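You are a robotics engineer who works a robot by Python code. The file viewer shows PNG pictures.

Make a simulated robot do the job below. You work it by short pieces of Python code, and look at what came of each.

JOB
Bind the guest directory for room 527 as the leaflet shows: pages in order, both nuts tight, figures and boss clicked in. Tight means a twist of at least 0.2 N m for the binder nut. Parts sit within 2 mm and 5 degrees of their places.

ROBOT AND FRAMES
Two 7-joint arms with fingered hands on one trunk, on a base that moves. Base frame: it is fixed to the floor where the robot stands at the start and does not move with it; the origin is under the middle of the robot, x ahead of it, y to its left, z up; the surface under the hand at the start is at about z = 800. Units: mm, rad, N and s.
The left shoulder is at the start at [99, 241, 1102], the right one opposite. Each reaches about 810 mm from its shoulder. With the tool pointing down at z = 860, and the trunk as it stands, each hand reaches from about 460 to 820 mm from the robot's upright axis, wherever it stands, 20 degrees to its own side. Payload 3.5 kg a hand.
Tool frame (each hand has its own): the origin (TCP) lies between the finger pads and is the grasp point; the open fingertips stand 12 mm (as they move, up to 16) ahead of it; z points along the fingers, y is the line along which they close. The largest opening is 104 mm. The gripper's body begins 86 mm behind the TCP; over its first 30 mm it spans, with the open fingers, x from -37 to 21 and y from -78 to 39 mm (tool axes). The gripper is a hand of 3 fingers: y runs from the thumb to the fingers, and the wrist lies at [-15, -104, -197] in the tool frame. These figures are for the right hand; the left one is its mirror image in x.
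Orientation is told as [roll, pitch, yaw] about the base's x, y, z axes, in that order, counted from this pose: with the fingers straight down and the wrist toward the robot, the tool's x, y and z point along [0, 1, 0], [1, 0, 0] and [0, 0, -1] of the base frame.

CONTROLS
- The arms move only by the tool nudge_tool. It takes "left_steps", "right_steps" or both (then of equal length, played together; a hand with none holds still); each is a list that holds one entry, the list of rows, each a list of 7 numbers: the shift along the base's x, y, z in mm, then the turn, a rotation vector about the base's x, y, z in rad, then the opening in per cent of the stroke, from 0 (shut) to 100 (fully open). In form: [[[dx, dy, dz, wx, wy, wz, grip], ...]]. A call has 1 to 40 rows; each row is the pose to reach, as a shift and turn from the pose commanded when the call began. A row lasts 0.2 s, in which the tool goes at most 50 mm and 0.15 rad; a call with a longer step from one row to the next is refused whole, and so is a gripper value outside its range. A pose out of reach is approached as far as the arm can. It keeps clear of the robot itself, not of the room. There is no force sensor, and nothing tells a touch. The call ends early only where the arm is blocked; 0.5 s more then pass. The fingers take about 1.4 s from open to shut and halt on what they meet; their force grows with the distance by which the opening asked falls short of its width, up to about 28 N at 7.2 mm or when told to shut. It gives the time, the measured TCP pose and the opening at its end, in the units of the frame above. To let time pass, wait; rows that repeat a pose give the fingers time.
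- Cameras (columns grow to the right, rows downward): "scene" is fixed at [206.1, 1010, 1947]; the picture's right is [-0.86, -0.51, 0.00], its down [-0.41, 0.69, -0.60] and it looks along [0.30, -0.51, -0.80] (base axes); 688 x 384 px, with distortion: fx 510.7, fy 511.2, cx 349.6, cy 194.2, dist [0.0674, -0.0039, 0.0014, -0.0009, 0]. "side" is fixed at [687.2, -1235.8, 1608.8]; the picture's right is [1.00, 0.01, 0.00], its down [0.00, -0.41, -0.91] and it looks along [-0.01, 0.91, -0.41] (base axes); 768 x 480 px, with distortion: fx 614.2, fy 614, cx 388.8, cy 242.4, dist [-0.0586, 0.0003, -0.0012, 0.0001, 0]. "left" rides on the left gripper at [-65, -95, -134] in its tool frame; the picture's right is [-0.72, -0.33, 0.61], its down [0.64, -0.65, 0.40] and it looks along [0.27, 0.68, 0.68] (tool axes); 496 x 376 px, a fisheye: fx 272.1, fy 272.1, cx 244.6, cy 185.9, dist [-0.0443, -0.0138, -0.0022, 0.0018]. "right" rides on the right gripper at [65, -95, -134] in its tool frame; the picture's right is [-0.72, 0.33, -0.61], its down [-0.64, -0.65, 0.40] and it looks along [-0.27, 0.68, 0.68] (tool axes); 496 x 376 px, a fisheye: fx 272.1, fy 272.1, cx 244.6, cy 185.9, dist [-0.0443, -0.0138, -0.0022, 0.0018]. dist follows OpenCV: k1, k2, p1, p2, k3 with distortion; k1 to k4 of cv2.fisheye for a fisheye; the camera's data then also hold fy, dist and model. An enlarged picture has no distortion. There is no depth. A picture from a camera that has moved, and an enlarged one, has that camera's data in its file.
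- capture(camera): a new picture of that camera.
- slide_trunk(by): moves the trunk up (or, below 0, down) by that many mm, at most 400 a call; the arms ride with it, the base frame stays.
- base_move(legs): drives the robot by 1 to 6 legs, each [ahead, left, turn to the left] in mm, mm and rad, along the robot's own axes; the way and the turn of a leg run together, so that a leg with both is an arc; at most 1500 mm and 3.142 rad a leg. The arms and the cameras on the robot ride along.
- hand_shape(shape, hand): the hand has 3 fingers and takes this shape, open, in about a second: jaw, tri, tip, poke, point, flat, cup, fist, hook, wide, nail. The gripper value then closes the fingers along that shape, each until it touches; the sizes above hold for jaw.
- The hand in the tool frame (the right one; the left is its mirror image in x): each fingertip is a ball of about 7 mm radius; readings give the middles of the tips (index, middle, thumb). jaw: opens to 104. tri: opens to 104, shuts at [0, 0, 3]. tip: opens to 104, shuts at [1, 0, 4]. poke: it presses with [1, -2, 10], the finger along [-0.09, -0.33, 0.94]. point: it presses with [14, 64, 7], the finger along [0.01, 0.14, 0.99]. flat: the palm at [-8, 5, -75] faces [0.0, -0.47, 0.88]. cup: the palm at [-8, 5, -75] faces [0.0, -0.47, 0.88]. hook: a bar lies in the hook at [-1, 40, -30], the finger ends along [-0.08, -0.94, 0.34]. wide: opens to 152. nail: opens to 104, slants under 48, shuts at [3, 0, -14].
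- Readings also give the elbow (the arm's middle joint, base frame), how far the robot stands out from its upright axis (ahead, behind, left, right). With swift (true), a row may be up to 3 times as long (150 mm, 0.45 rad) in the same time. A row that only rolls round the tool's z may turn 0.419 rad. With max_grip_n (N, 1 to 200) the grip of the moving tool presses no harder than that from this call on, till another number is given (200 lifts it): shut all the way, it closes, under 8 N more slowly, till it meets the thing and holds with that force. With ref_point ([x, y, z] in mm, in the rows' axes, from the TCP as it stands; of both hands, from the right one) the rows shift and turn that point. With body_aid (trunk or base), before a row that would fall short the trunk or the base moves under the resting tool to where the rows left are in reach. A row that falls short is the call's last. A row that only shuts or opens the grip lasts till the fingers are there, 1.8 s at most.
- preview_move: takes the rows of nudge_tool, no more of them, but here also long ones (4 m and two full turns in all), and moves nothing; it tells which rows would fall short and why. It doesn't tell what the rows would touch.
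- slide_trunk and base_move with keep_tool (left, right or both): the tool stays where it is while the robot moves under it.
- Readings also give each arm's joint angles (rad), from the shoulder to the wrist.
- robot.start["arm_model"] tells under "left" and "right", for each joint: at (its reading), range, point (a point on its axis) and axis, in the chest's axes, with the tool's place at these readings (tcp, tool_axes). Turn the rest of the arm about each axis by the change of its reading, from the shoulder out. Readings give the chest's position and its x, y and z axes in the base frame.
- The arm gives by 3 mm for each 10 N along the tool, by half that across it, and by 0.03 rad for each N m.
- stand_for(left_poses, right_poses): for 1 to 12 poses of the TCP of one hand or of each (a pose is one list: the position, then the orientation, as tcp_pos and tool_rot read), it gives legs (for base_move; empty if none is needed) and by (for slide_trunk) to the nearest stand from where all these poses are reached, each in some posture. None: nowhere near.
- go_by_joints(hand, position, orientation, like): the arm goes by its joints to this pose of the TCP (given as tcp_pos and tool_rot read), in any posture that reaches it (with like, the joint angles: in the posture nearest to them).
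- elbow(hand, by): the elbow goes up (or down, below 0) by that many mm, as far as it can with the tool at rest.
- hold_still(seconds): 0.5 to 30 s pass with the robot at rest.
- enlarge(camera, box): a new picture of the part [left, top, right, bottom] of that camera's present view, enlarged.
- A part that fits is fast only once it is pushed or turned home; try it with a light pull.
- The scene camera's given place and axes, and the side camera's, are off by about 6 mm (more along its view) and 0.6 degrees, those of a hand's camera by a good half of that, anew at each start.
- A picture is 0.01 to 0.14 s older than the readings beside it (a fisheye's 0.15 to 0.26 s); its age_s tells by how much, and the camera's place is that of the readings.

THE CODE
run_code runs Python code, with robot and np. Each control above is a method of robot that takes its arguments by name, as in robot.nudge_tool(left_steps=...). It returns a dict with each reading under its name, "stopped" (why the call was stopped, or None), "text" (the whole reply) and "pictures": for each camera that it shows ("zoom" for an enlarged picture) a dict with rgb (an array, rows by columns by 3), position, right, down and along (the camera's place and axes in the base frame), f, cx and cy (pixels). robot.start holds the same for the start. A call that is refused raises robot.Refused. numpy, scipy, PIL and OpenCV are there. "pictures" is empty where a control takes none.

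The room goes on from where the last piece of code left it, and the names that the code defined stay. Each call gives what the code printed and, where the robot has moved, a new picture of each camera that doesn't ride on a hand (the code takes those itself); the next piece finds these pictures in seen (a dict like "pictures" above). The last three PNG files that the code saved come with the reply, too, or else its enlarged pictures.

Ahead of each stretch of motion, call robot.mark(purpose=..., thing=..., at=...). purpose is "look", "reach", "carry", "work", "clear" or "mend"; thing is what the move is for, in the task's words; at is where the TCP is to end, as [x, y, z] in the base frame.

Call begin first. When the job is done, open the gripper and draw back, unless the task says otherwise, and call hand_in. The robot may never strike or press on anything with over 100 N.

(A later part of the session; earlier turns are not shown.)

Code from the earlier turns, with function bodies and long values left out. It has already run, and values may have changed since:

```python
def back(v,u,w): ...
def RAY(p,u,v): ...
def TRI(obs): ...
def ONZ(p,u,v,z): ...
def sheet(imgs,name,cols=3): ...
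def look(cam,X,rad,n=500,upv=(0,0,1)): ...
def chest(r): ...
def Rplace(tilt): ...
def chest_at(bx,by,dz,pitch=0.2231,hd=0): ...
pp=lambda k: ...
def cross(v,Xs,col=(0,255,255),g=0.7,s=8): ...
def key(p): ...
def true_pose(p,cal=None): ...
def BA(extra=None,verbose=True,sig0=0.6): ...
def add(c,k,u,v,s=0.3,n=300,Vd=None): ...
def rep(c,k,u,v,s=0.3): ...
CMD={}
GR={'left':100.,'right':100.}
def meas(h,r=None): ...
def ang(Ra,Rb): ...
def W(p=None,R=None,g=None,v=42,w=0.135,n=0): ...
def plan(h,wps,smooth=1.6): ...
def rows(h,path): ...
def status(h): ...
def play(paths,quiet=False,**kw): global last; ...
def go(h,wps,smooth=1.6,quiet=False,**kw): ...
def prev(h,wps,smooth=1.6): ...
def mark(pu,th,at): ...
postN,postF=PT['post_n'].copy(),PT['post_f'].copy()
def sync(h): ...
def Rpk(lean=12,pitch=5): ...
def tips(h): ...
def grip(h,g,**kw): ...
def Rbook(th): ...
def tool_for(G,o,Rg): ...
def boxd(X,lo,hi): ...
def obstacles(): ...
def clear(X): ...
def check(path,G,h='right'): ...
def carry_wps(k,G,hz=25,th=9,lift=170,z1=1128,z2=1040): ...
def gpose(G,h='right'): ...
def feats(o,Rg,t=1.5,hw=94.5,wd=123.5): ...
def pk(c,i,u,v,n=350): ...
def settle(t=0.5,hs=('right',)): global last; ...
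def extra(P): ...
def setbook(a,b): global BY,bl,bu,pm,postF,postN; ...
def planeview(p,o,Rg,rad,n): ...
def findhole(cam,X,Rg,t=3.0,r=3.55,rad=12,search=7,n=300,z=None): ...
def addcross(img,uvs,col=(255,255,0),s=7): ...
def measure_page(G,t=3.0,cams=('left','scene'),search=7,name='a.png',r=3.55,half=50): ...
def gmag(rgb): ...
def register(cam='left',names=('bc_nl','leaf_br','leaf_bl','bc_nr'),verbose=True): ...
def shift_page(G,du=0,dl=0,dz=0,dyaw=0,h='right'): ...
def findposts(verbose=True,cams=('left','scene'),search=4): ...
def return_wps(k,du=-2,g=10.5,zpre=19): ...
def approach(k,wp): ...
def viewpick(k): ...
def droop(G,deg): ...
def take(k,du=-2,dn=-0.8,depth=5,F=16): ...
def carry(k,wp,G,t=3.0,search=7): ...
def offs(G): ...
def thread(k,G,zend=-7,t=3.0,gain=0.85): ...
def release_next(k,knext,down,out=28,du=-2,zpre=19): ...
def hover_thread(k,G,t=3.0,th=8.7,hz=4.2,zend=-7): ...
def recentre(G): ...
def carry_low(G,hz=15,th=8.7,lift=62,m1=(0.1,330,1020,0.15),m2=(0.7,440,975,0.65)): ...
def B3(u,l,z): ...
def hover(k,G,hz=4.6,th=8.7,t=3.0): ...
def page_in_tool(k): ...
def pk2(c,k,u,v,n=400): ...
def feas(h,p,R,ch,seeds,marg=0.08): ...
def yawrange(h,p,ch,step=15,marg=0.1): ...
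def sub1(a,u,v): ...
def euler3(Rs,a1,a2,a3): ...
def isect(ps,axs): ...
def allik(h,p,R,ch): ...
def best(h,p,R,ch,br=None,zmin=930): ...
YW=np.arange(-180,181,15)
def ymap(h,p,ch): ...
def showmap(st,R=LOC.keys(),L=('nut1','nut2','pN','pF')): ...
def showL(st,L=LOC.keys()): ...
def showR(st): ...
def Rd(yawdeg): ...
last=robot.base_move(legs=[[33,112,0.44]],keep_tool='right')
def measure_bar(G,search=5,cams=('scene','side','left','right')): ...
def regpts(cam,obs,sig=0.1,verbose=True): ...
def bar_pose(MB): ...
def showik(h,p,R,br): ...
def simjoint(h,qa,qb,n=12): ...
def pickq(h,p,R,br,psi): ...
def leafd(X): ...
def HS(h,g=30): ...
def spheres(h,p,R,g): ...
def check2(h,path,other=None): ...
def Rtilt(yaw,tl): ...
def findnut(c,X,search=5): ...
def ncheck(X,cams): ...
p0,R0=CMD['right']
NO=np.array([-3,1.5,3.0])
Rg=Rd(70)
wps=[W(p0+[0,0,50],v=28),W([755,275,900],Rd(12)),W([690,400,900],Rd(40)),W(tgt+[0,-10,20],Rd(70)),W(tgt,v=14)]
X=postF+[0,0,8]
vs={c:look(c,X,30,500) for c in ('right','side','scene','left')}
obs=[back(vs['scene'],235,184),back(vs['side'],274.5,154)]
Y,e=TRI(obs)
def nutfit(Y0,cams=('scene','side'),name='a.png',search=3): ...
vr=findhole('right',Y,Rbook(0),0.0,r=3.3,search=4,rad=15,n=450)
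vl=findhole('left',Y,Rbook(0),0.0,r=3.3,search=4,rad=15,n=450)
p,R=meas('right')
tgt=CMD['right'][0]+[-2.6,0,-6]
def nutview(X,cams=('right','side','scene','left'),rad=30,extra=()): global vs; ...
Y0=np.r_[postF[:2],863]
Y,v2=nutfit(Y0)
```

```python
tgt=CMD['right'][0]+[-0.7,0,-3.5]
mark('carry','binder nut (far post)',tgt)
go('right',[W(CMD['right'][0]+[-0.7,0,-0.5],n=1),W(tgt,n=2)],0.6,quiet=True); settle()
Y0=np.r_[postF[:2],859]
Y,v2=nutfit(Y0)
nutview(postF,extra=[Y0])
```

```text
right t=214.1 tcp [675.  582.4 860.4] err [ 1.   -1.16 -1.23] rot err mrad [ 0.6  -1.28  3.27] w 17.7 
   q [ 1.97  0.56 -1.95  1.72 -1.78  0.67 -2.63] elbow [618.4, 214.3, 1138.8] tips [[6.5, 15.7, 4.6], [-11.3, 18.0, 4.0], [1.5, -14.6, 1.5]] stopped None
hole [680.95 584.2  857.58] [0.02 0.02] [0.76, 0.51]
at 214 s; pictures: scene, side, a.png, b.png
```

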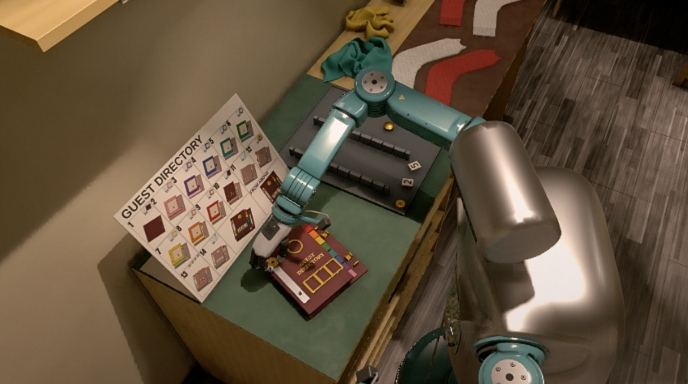

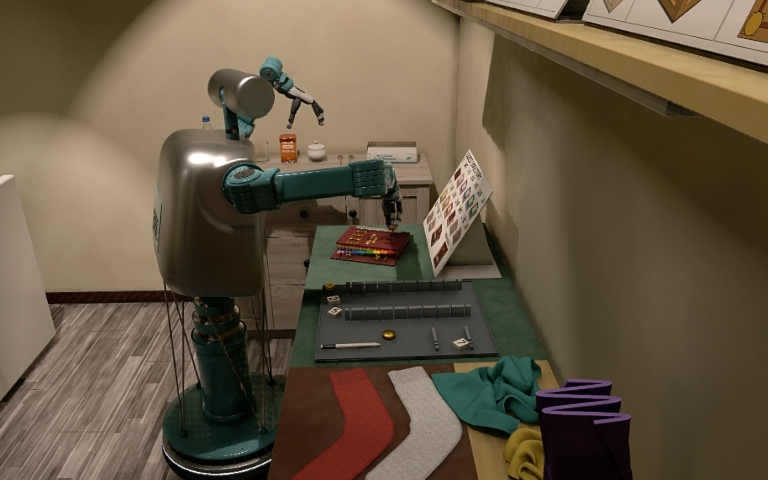

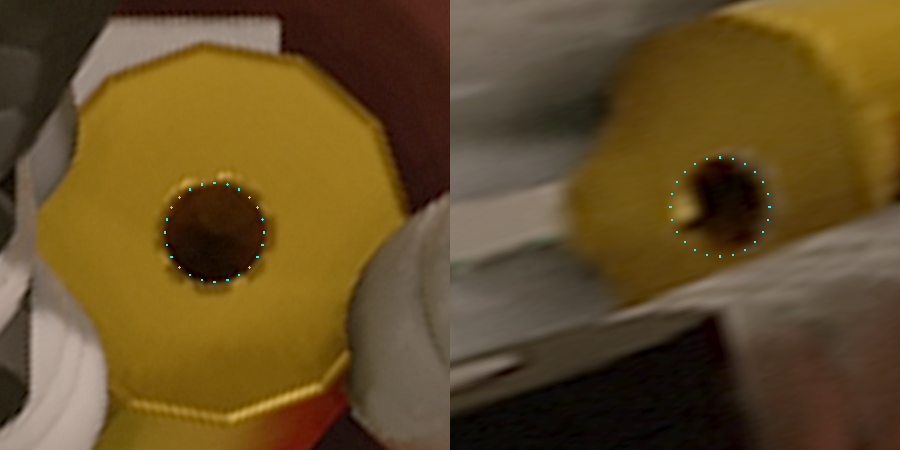

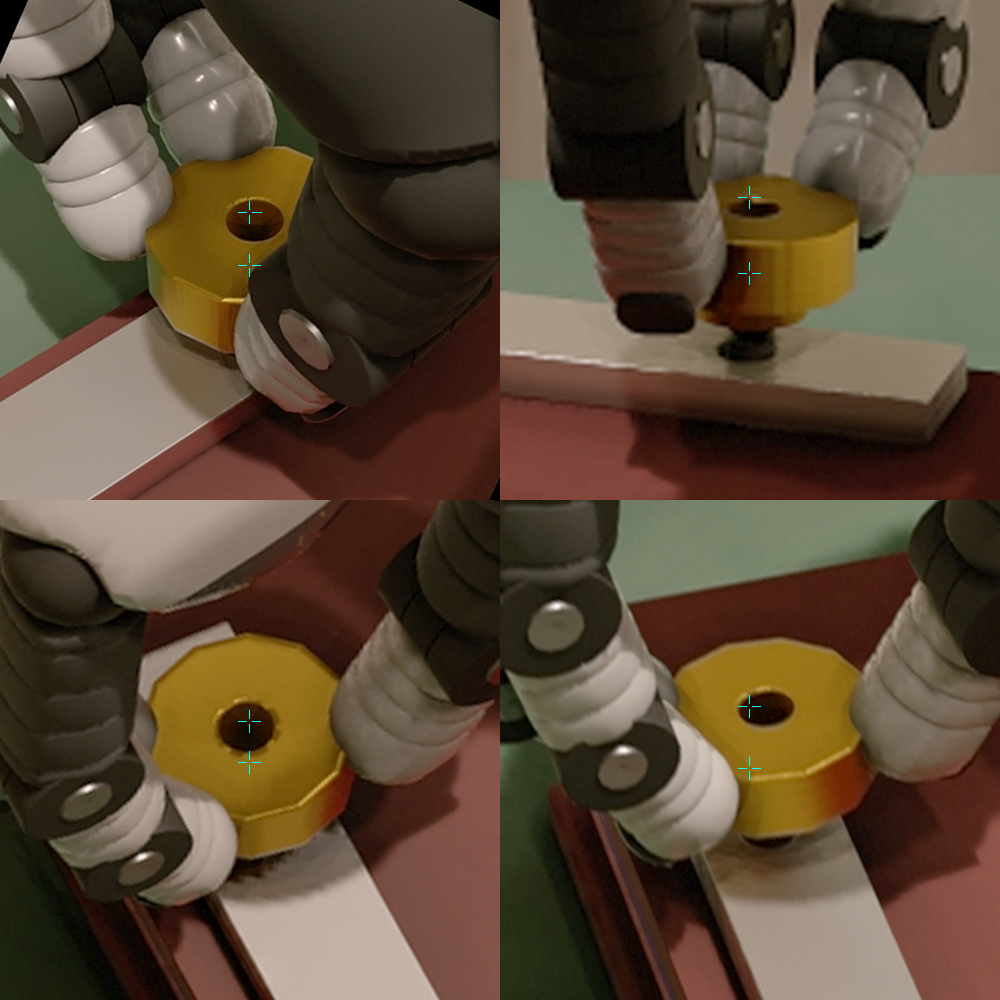

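```python
tgt=CMD['right'][0]+[0,0,-2.5]
mark('work','binder nut (far post)',tgt)
go('right',[W(tgt,n=2)],0.6,quiet=True); settle()
Y0=np.r_[postF[:2],856]
Y,v2=nutfit(Y0)
nutview(postF,extra=[Y0])
```

```text
right t=215.3 tcp [674.9 583.1 860. ] err [ 0.9  -0.46  0.87] rot err mrad [ 1.54 -1.62  1.27] w 16.9 
   q [ 1.97  0.56 -1.95  1.72 -1.78  0.67 -2.62] elbow [619.8, 211.9, 1135.3] tips [[6.9, 13.4, 3.7], [-11.3, 18.0, 4.0], [0.9, -14.9, 3.4]] stopped None
hole [680.83 583.78 856.36] [0.08 0.08] [0.75, 0.6]
at 215 s; pictures: scene, side, a.png, b.png
```

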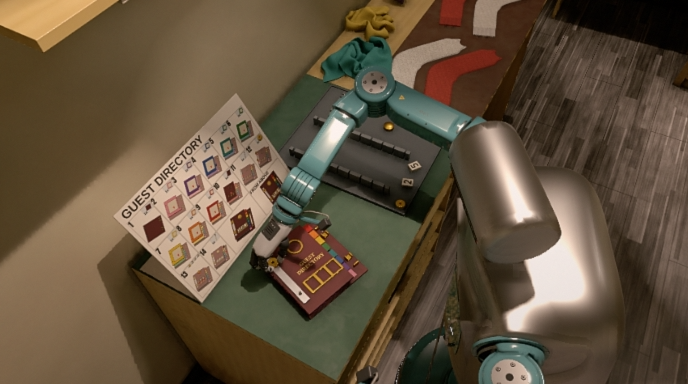

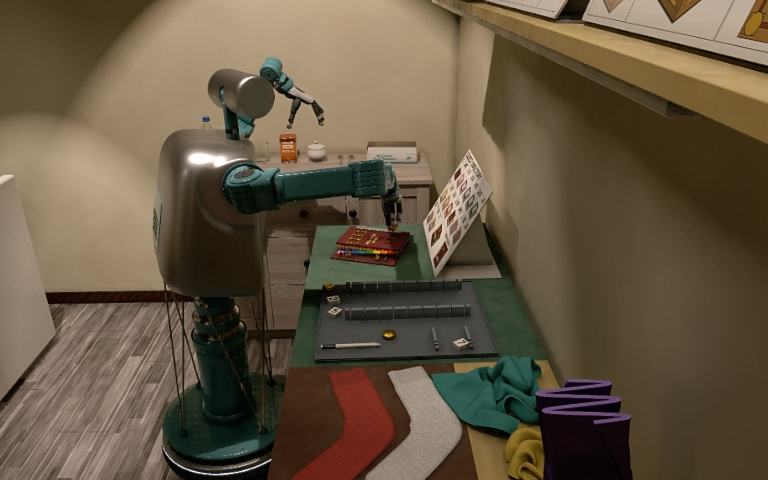

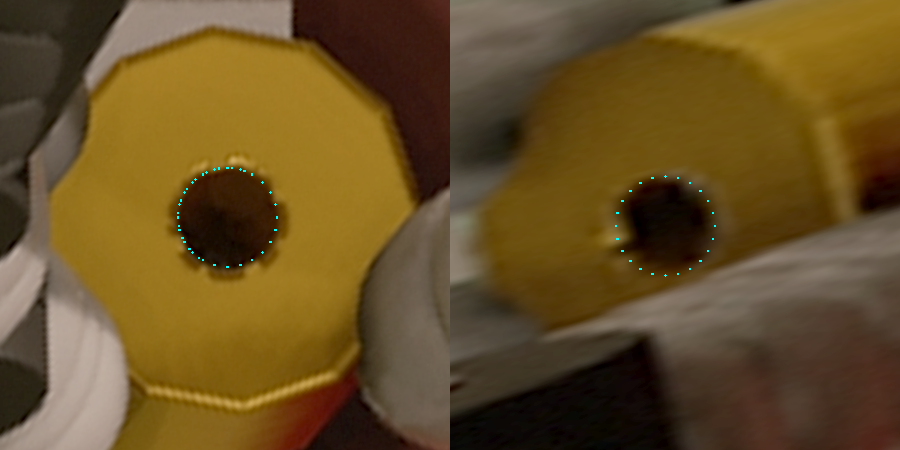

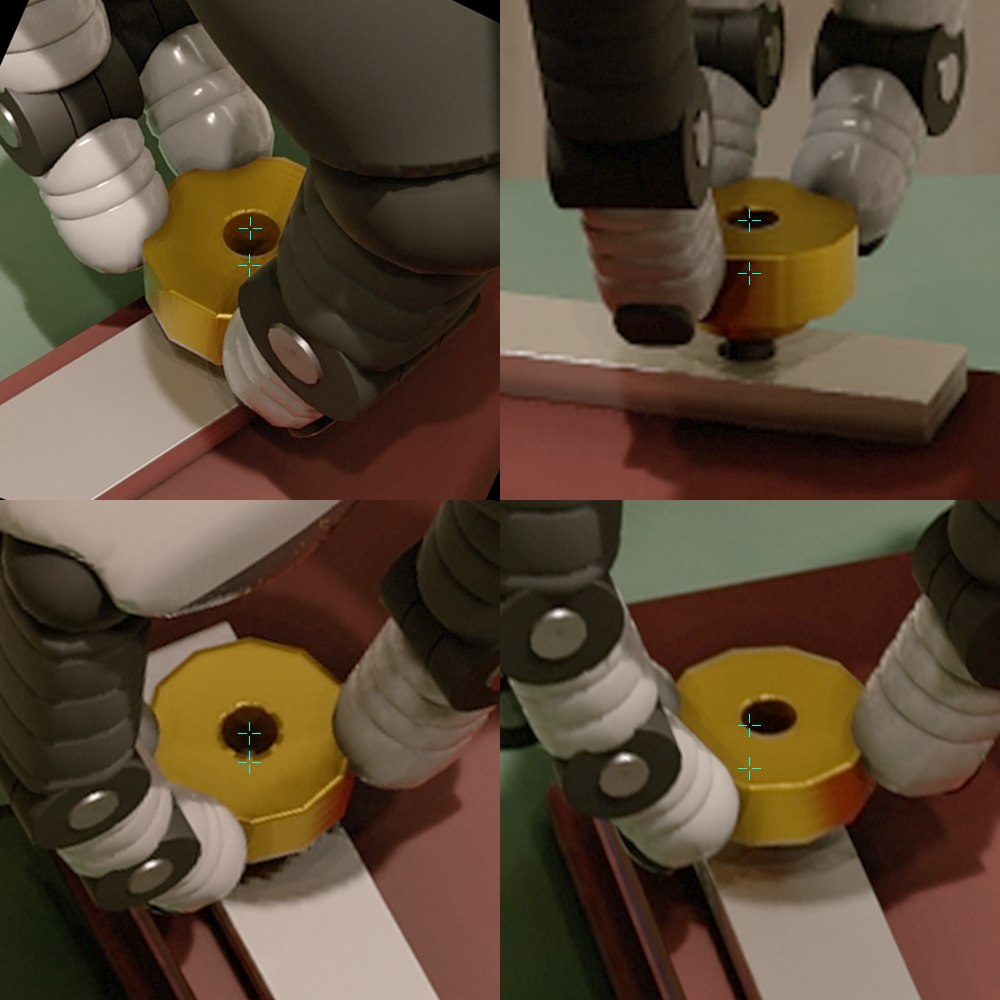

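```python
NO=np.array([-5.0,2.3,0])
axF=CMD['right'][0]+Rd(70)@NO; print(axF)
def stroke(ax,y0,y1,z0,z1,no=None,g=None,step=10,w=0.3):
    no=NO if no is None else no
    n=max(1,int(np.ceil(abs(y1-y0)/step))); o=[]
    for i in range(1,n+1):
        f=i/n; R=Rd(y0+(y1-y0)*f); o.append(W(np.r_[ax[:2],z0+(z1-z0)*f]-R@no,R,g,w=w))
    return o
print(YW); print(ymap('right',axF,chest(last)))
wps=stroke(axF,70,-70,axF[2],axF[2]-0.5,w=0.14)
check2('right',plan('right',wps,1.0)); prev('right',wps,1.0)
print(robot.start['arm_model']['right'])
```

```text
[679.49 584.01 859.13]
[-180 -165 -150 -135 -120 -105  -90  -75  -60  -45  -30  -15    0   15   30   45   60   75   90  105  120  135  150  165  180]
['......01234456676126875..', '......01234456777899864..']
leaflet   101   99   98   97   97   96   96   97   98   98   97   96   95   95   96   96   97   99   99
zmin      848  848  848  848  848  848  848  848  848  848  848  848  848  848  848  848  848  848  848
other     999  999  999  999  999  999  999  999  999  999  999  999  999  999  999  999  999  999  999
ikerr       0    0    0    0    0    0    0    0    0    0    0    0    0    0    0    0    0    0    0
marg       50   64   66   69   69   67   68   61   54   47   41   36   32   28   24   20   17   13   11
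q end [ 1.87 -0.17 -1.95  0.81 -1.59  1.89 -0.57] elbow [ 550.  419. 1110.]
19 rows: every row is in reach
right fingertips at the last pose, as now bent (base frame): [[695.0, 576.0, 855.0], [679.0, 566.0, 855.0], [679.0, 601.0, 856.0]]
{'at': [1.86942, 0.23091, -1.19887, 1.96699, -2.03104, 1.95931, -1.60343], 'range': [[-1.15192, 2.96706], [-0.40143, 2.56563], [-2.56563, 2.56563], [0.03491, 2.51327], [-2.86234, 2.86234], [-2.00713, 2.00713], [-3.00197, 3.00197]], 'point': [[20.0, -173.5, 0.0], [20.0, -240.5, 0.0], [104.2, -261.2, 25.9], [303.4, -283.5, 98.2], [305.1, -197.1, 134.2], [254.0, -22.0, 184.9], [296.0, -22.0, 149.3]], 'axis': [[0.0, -1.0, 0.0], [0.2942, 0.0, -0.9557], [0.9304, -0.2289, 0.2864], [-0.3536, -0.3538, 0.8659], [-0.2697, 0.925, 0.2678], [-0.6454, 0.0328, -0.7632], [0.7636, -0.0001, -0.6457]], 'slides': [False, False, False, False, False, False, False], 'tcp': [399.5, -6.9, 15.6], 'tool_axes': [[0.0001, 1.0, 0.0001], [0.9752, -0.0001, 0.2212], [0.2212, 0.0, -0.9752]]}
at 215 s; pictures: scene, side
```

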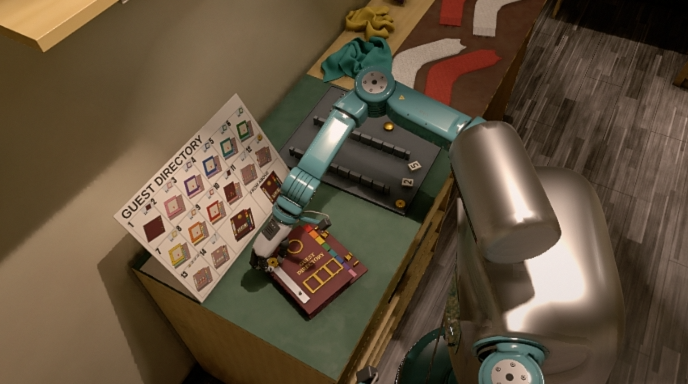

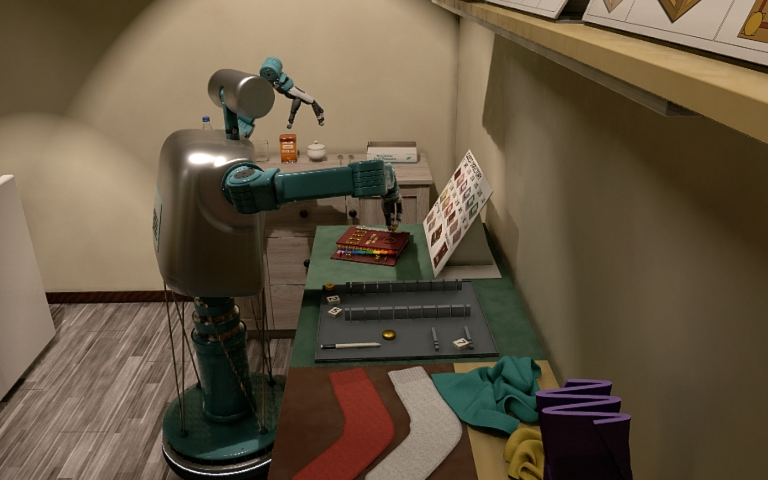

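```python
axF=np.array([680.3,583.9,859.1])
wps=stroke(axF,70,-50,axF[2],axF[2]-0.5,w=0.14)
mark('work','binder nut (far post)',wps[-1]['p'])
go('right',wps,1.0,quiet=True); settle()
Y0=np.r_[postF[:2],855.5]
nutview(postF,extra=[Y0])
v=findhole('side',Y0,Rbook(0),0.0,r=3.3,search=3,rad=15,n=450); print(ONZ(*v['ob'],Y0[2]))
print(findhole('scene',postN,Rbook(0),0.0,r=2.05,search=4,rad=9)['score'], ONZ(*findhole('scene',postN,Rbook(0),0.0,r=2.05,search=4,rad=9)['ob'],postN[2])-postN)
```

```text
right t=219.4 tcp [682.7 588.2 859.2] err [ 0.05 -0.68  0.6 ] rot err mrad [-4.35 -1.04 -0.34] w 17.3 
   q [ 1.83 -0.04 -1.81  1.11 -1.85  1.87 -0.73] elbow [574.6, 387.2, 1107.0] tips [[6.9, 13.4, 3.7], [-10.9, 18.5, 3.5], [0.4, -15.0, 2.5]] stopped None
[680.87 585.15 855.5 ]
0.8106350867451277 [-0.17  0.03  0.  ]
at 219 s; pictures: scene, side, b.png
```

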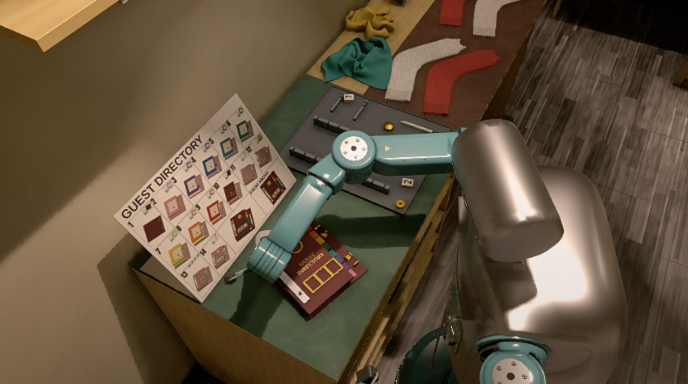

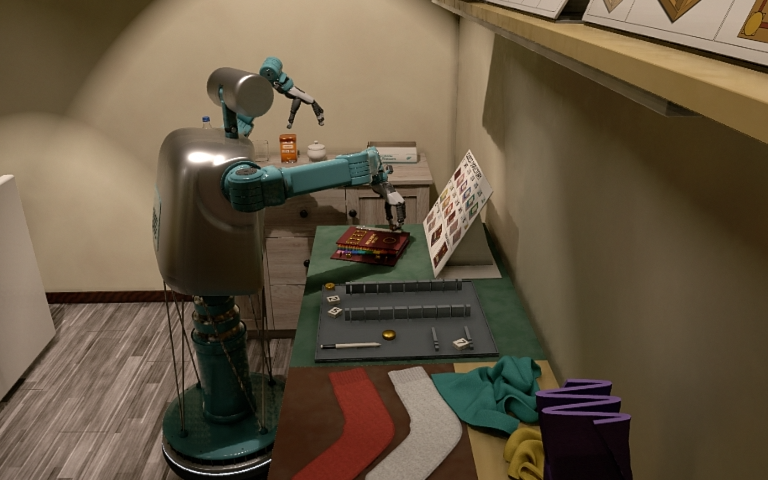

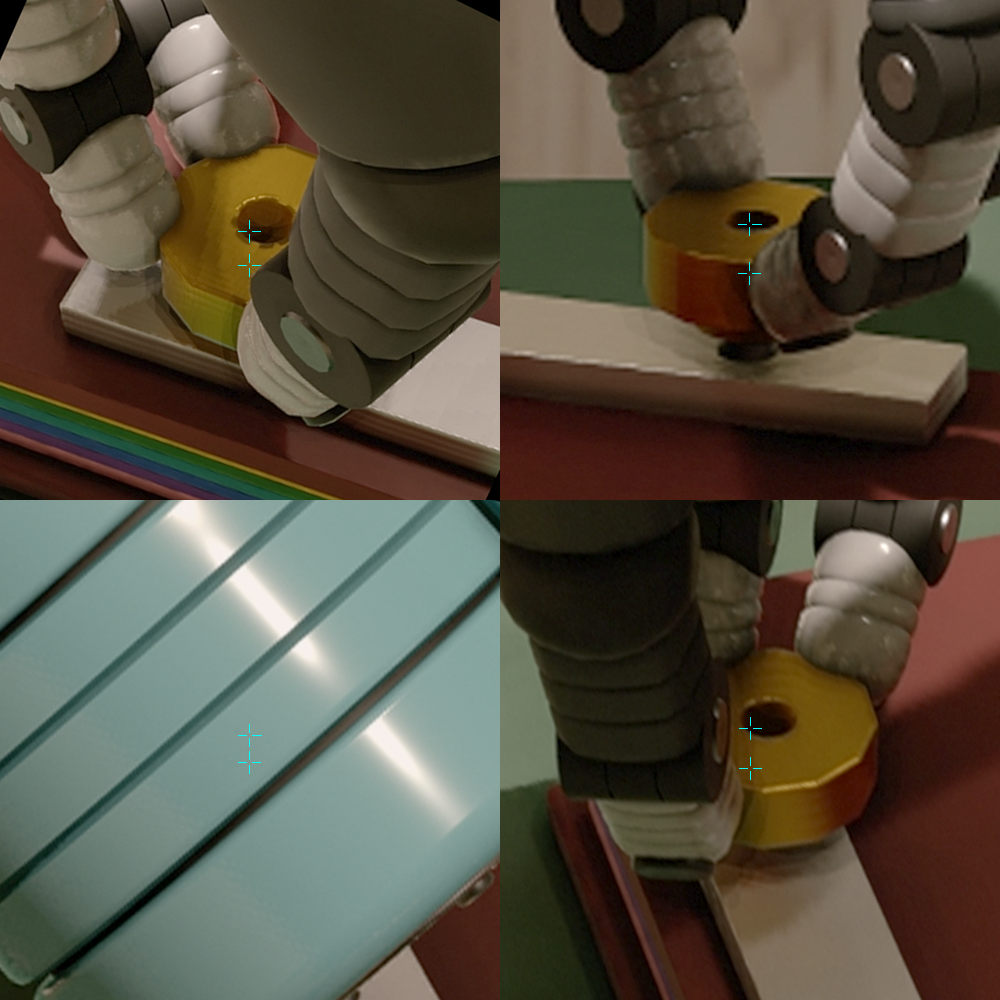

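```python
def nutz(P,z0,show=None):
    Y0=np.r_[P[:2],z0]; v=findhole('side',Y0,Rbook(0),0.0,r=3.3,search=3,rad=15,n=450); o,d=RAY(*v['ob']); X=o+d*(P[1]-o[1])/d[1]
    if show is not None: show.append(v['show'])
    return X
def sidepic(P): return look('side',np.r_[P[:2],848],20,600)
print(nutz(postF,856)); S1=sidepic(postF)
NO=np.array([-2.5,0.5,0]); axF=np.array([680.5,583.9,857.0])
mark('work','binder nut (far post)',axF)
wps=[W(g=38,n=3)]+stroke(axF,-50,70,857.5,857,w=0.145)
go('right',wps,1.0,quiet=True); settle()
S2=sidepic(postF); print(nutz(postF,856))
Y,v2=nutfit(np.r_[postF[:2],856]); nutview(postF,extra=[Y])
sheet([cross(S,[postF,np.r_[postF[:2],856],np.r_[postF[:2],839]]) for S in (S1,S2)],'c.png',2)
```

```text
[680.71 583.94 856.12]
right t=224.8 tcp [678.8 583.7 857.7] err [ 0.82 -0.59  0.7 ] rot err mrad [1.02 2.82 2.27] w 38.9 
   q [ 1.95  0.55 -1.95  1.69 -1.77  0.66 -2.65] elbow [616.8, 216.2, 1137.7] tips [[6.3, 27.3, 3.6], [-11.2, 26.5, 4.5], [0.2, -28.1, 2.9]] stopped None
[680.71 583.94 855.98]
hole [680.79 583.84 856.17] [0.09 0.09] [0.72, 0.55]
at 225 s; pictures: scene, side, a.png, b.png, c.png
```

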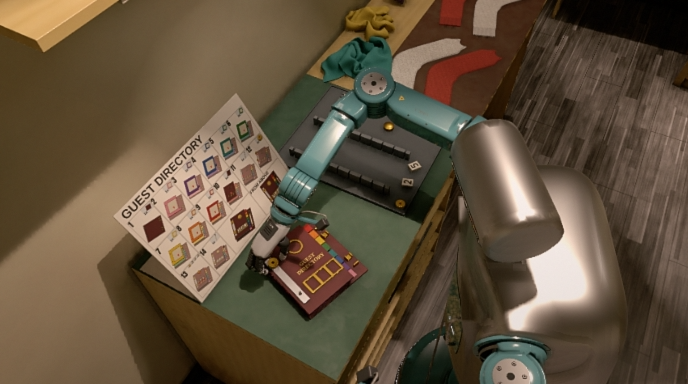

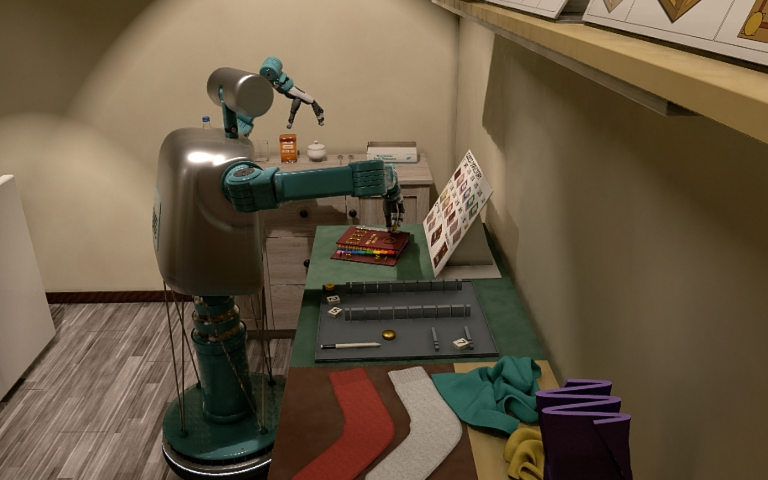

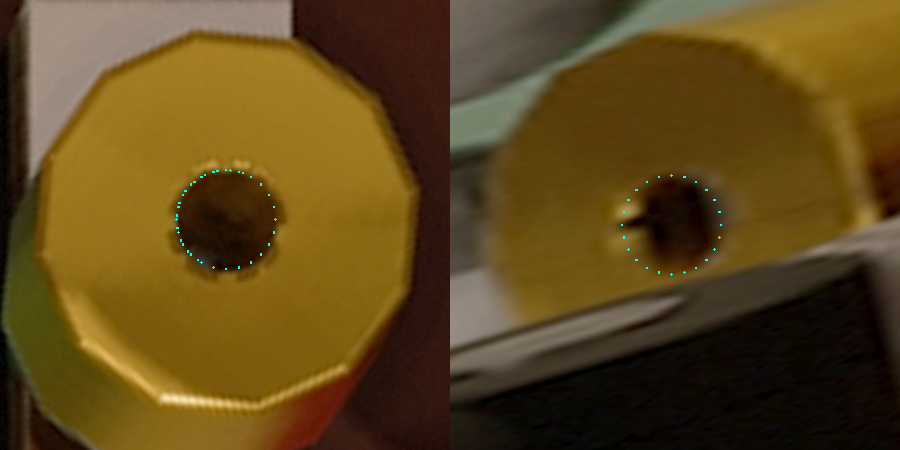

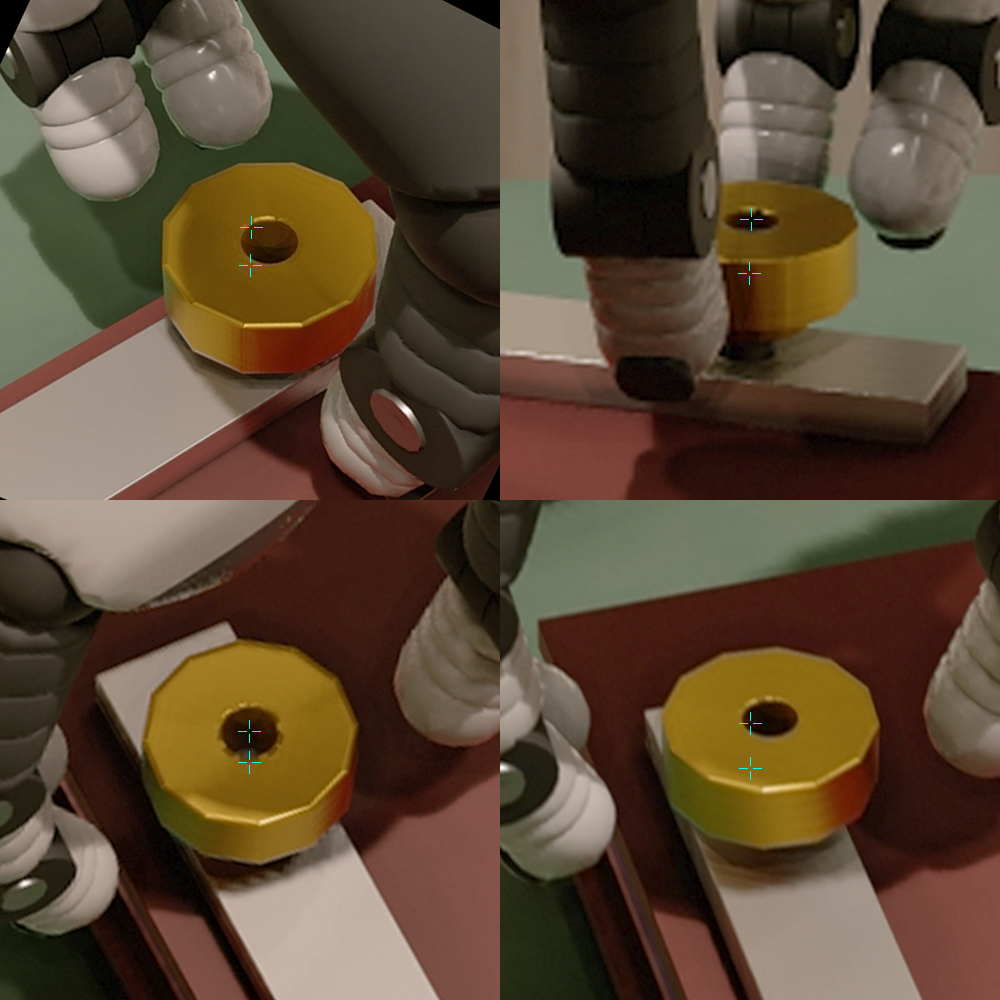

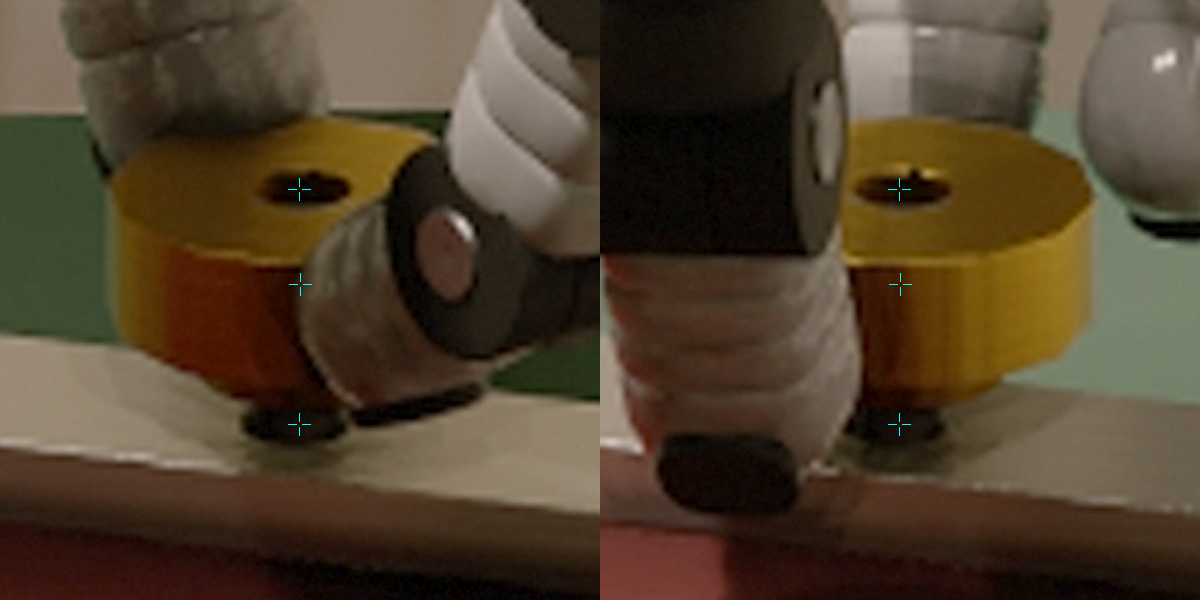

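```python
axF=np.array([680.3,583.9,857.0])
grip('right',0,max_grip_n=9,quiet=True); status('right')
wps=[W(CMD['right'][0]+[0,0,-1.0],n=1)]+stroke(axF,70,-50,856.0,855.6,w=0.145)
mark('work','binder nut (far post)',wps[-1]['p'])
go('right',wps,1.0,quiet=True); settle()
S3=sidepic(postF); print(nutz(postF,855.5))
sheet([cross(S,[postF,np.r_[postF[:2],856],np.r_[postF[:2],839]]) for S in (S1,S3)],'c.png',2)
nutview(postF,extra=[Y])
```

```text
right t=226.2 tcp [678.9 583.9 857.8] err [ 0.92 -0.39  0.8 ] rot err mrad [1.02 2.82 1.27] w 15.9 
   q [ 1.95  0.55 -1.95  1.69 -1.77  0.66 -2.65] elbow [616.8, 216.2, 1137.7] tips [[5.4, 15.0, 4.7], [-11.2, 14.2, 4.2], [-0.2, -19.0, 2.9]] stopped None
right t=230.6 tcp [680.5 584.2 856.5] err [-1.39 -1.69  0.9 ] rot err mrad [-1.78 -4.1   0.67] w 15.5 
   q [ 1.82 -0.01 -1.8   1.16 -1.86  1.87 -0.7 ] elbow [576.2, 378.2, 1106.0] tips [[5.4, 15.0, 4.7], [-12.3, 13.6, 2.8], [0.3, -17.5, 3.0]] stopped None
[680.68 583.94 855.74]
at 231 s; pictures: scene, side, c.png, b.png
```

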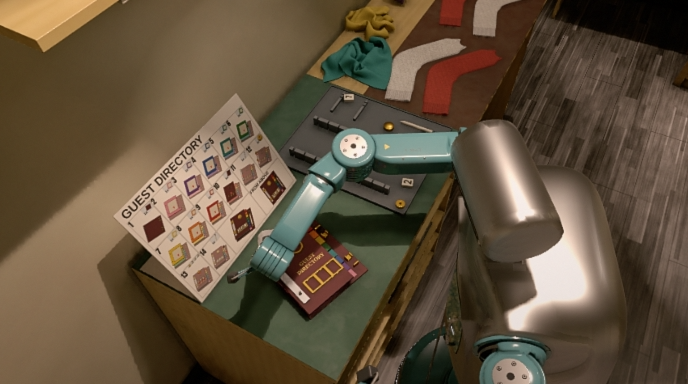

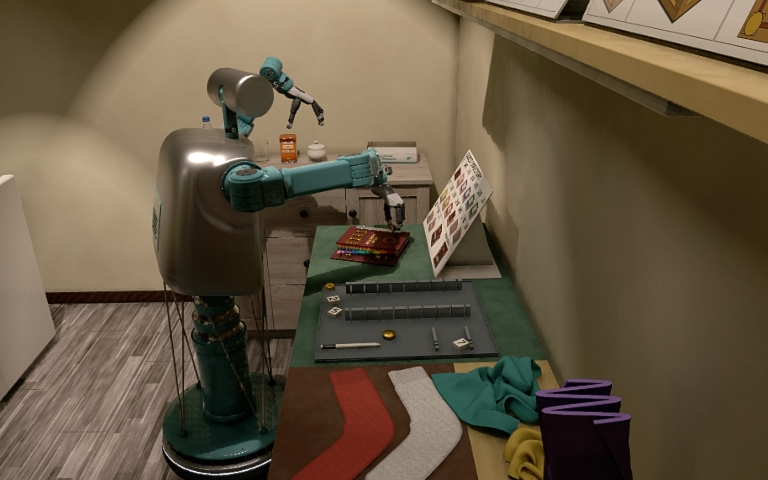

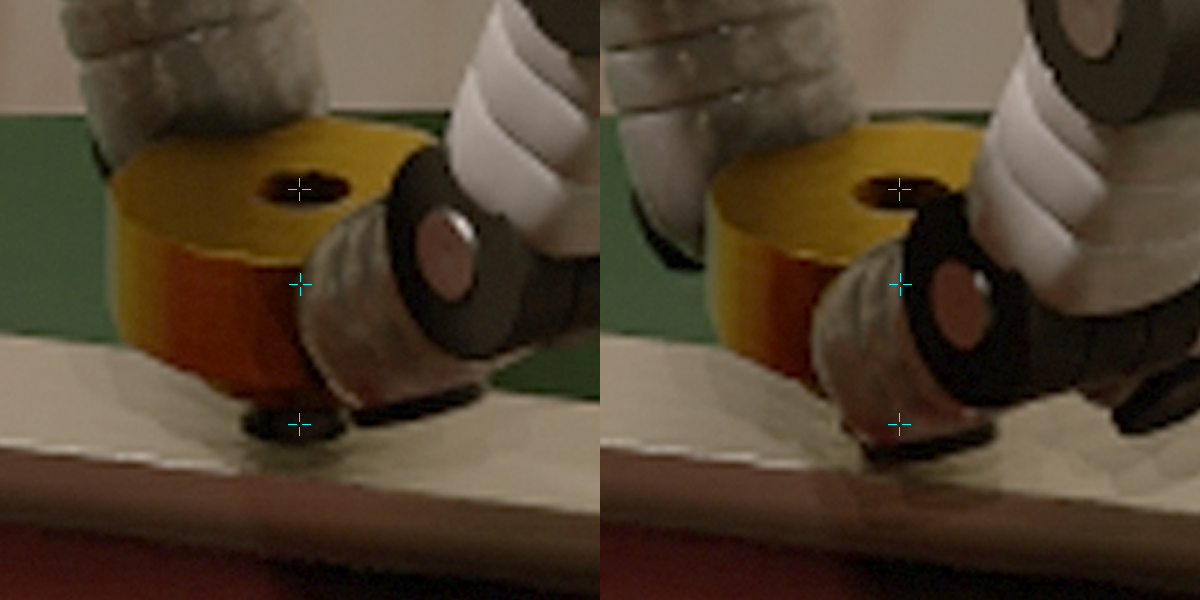

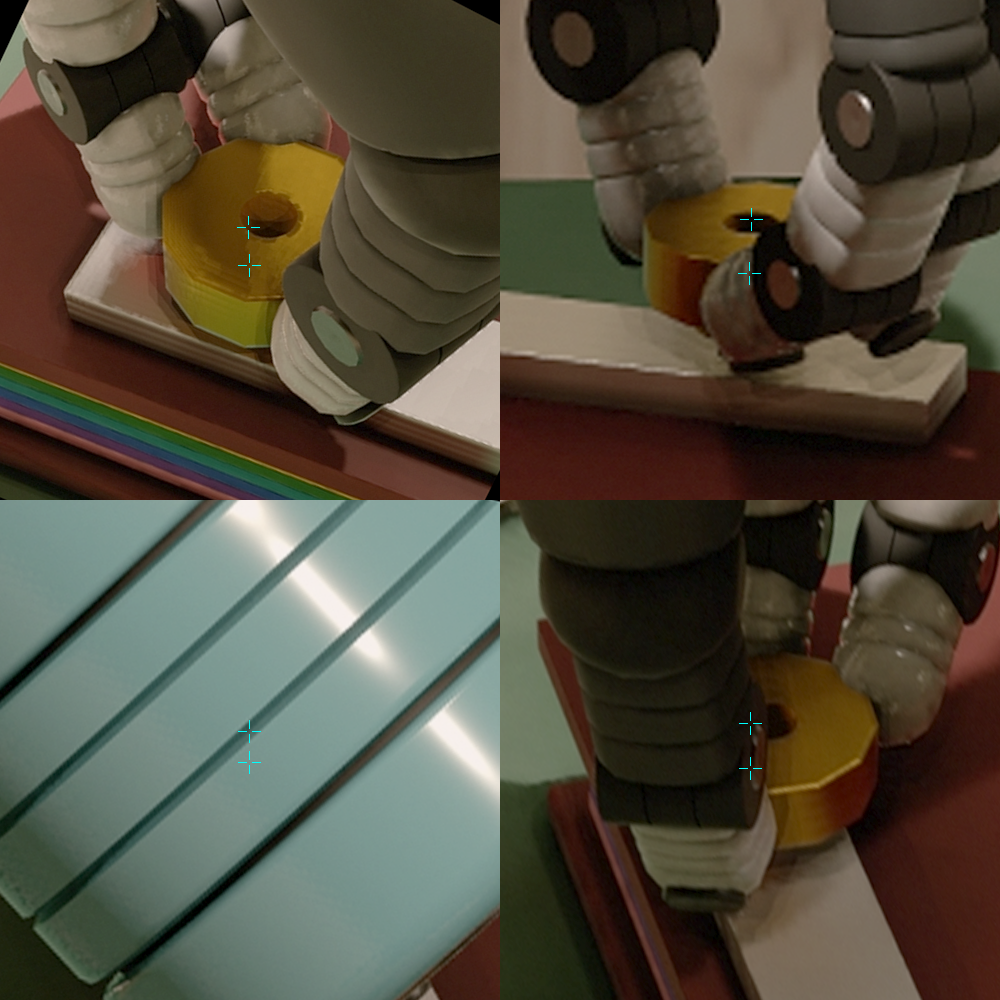

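```python
TH=np.array([0.2,-47.0,3.0])   # thumb ball centre in the tool frame at 75 %
def crankpos(ax,ph,r,z,yaw=70): 
    return np.array([ax[0]+r*np.cos(np.radians(ph)),ax[1]+r*np.sin(np.radians(ph)),z])-Rd(yaw)@np.r_[TH[:2],0]
PH0=250
tgt=crankpos(postF,PH0,9,855.7+14.5); print(tgt)
p0=CMD['right'][0]
wps=[W(g=38,n=3),W(p0+[0,0,17],Rd(-35),45,v=9),W(tgt+[0,0,3],Rd(62),75,w=0.145),W(tgt,Rd(70),75,n=2)]
check2('right',plan('right',wps,1.0))
mark('work','binder nut (far post)',tgt)
go('right',wps,1.0,quiet=True); settle()
T=tips('right'); print(T)
nutview(postF+[0,0,8],extra=[T[2]],rad=34)
```

```text
[693.82 619.58 870.2 ]
leaflet    93   90   86   84   85   83   79   76   74   71   68   66   64   64   65   67   70   73   75   77
zmin      845  845  845  849  857  862  862  862  862  862  862  862  862  862  862  862  862  862  860  860
other     999  999  999  999  999  999  999  999  999  999  999  999  999  999  999  999  999  999  999  999
ikerr       0    0    0    0    0    0    0    0    0    0    0    0    0    0    0    0    0    0    0    0
marg       16   18   20   23   29   35   41   48   55   59   60   61   63   64   66   68   62   44   30   24
q end [ 1.88  0.45 -1.82  1.52 -1.71  0.75 -2.76] elbow [ 619.  247. 1121.]
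right t=236.3 tcp [693.9 619.2 871. ] err [ 0.08 -0.38  0.8 ] rot err mrad [-0.08 -3.16  2.27] w 79.9 
   q [ 1.88  0.45 -1.82  1.52 -1.71  0.75 -2.77] elbow [616.5, 245.4, 1122.4] tips [[6.0, 46.3, 3.8], [-11.1, 45.7, 3.5], [-0.6, -46.6, 2.6]] stopped None
[[704.01 664.78 867.23]
 [719.88 658.41 867.58]
 [678.63 575.17 868.36]]
at 236 s; pictures: scene, side, b.png
```

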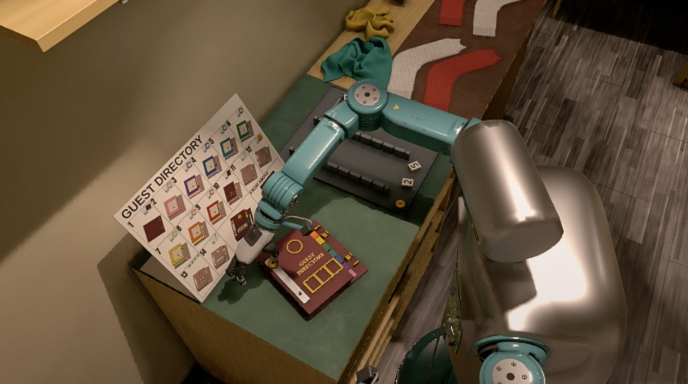

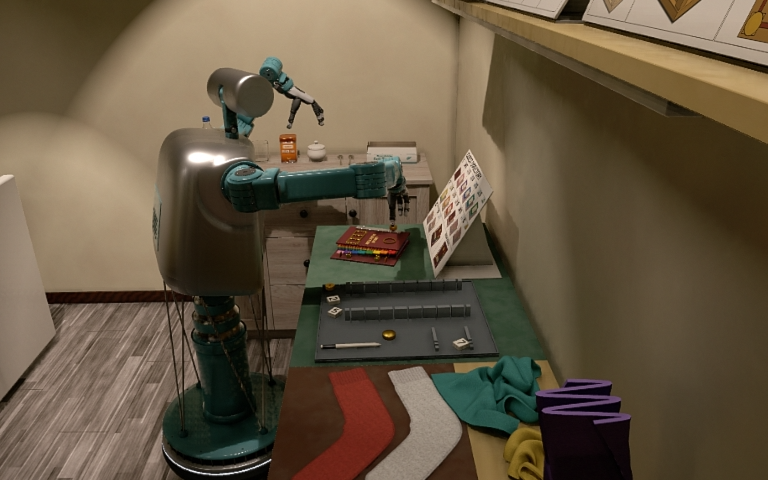

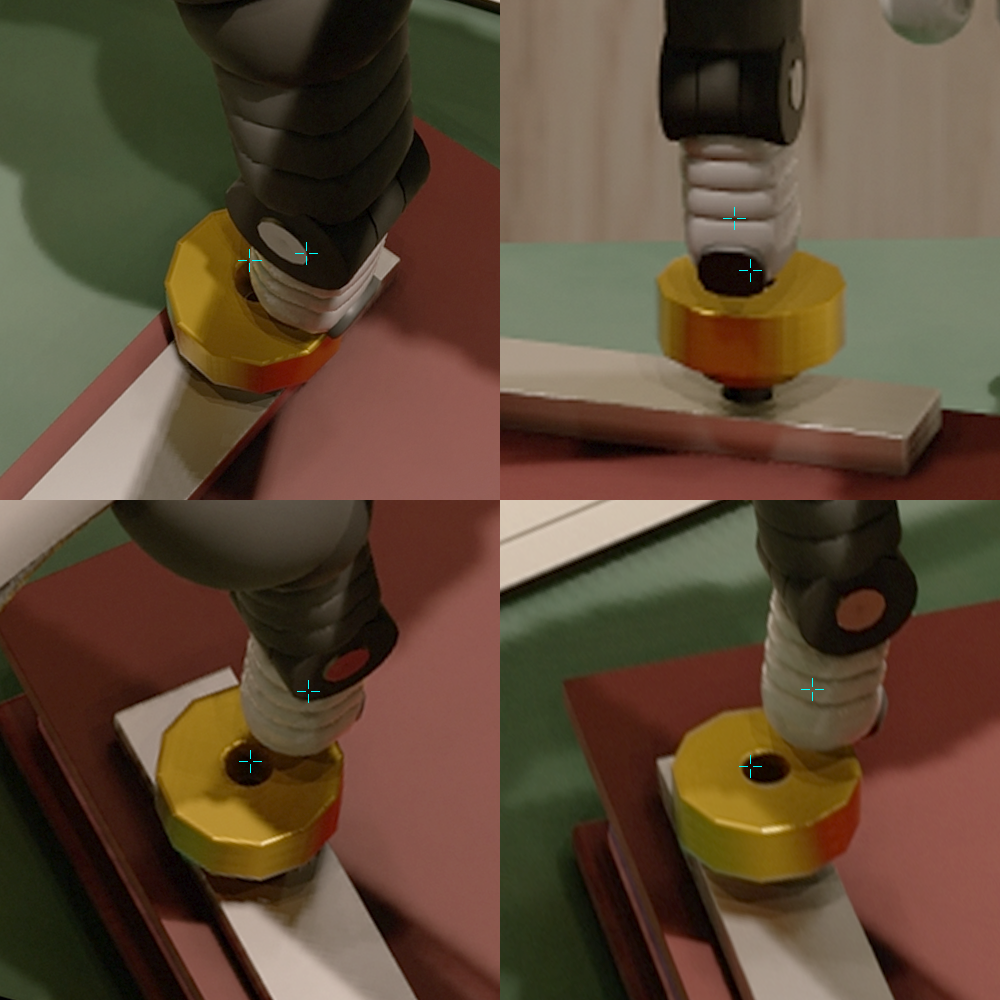

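```python
print(nutz(postF,855.5))
axc=postF[:2]+[-1.5,0.1]
def crank(ax,ph0,turns,z0,z1,r=9.8,n=12,yaw=70):
    N=int(round(turns*n)); return [(crankpos(ax,ph0-360*turns*i/N,r,z0+(z1-z0)*i/N,yaw),Rd(yaw),GR['right']) for i in range(1,N+1)]
p0=CMD['right'][0]
path=plan('right',[W(crankpos(axc,258,9.3,862.3),n=3)],0.6)+crank(axc,258,2,862.3,860.7)
mark('work','binder nut (far post)',path[-1][0])
play({'right':path},quiet=True); settle()
T=tips('right'); print(T[2]); sh=[]; print(nutz(postF,854.5,sh))
S4=sidepic(postF)
sheet([cross(S,[postF,np.r_[postF[:2],856],np.r_[postF[:2],839]]) for S in (S2,S4)],'c.png',2)
nutview(postF+[0,0,8],extra=[T[2]],rad=34)
```

```text
[679.13 583.94 854.56]
right t=242.9 tcp [691.3 619.  866.5] err [-2.06  0.45  5.8 ] rot err mrad [-1.88  0.69 -2.73] w 75.7 
   q [ 1.88  0.45 -1.84  1.52 -1.71  0.74 -2.76] elbow [621.3, 249.0, 1124.1] tips [[6.0, 46.3, 3.8], [-11.1, 45.7, 3.5], [-1.0, -41.2, 2.7]] stopped None
[678.04 579.97 863.88]
[677.78 583.94 854.87]
at 243 s; pictures: scene, side, c.png, b.png
```

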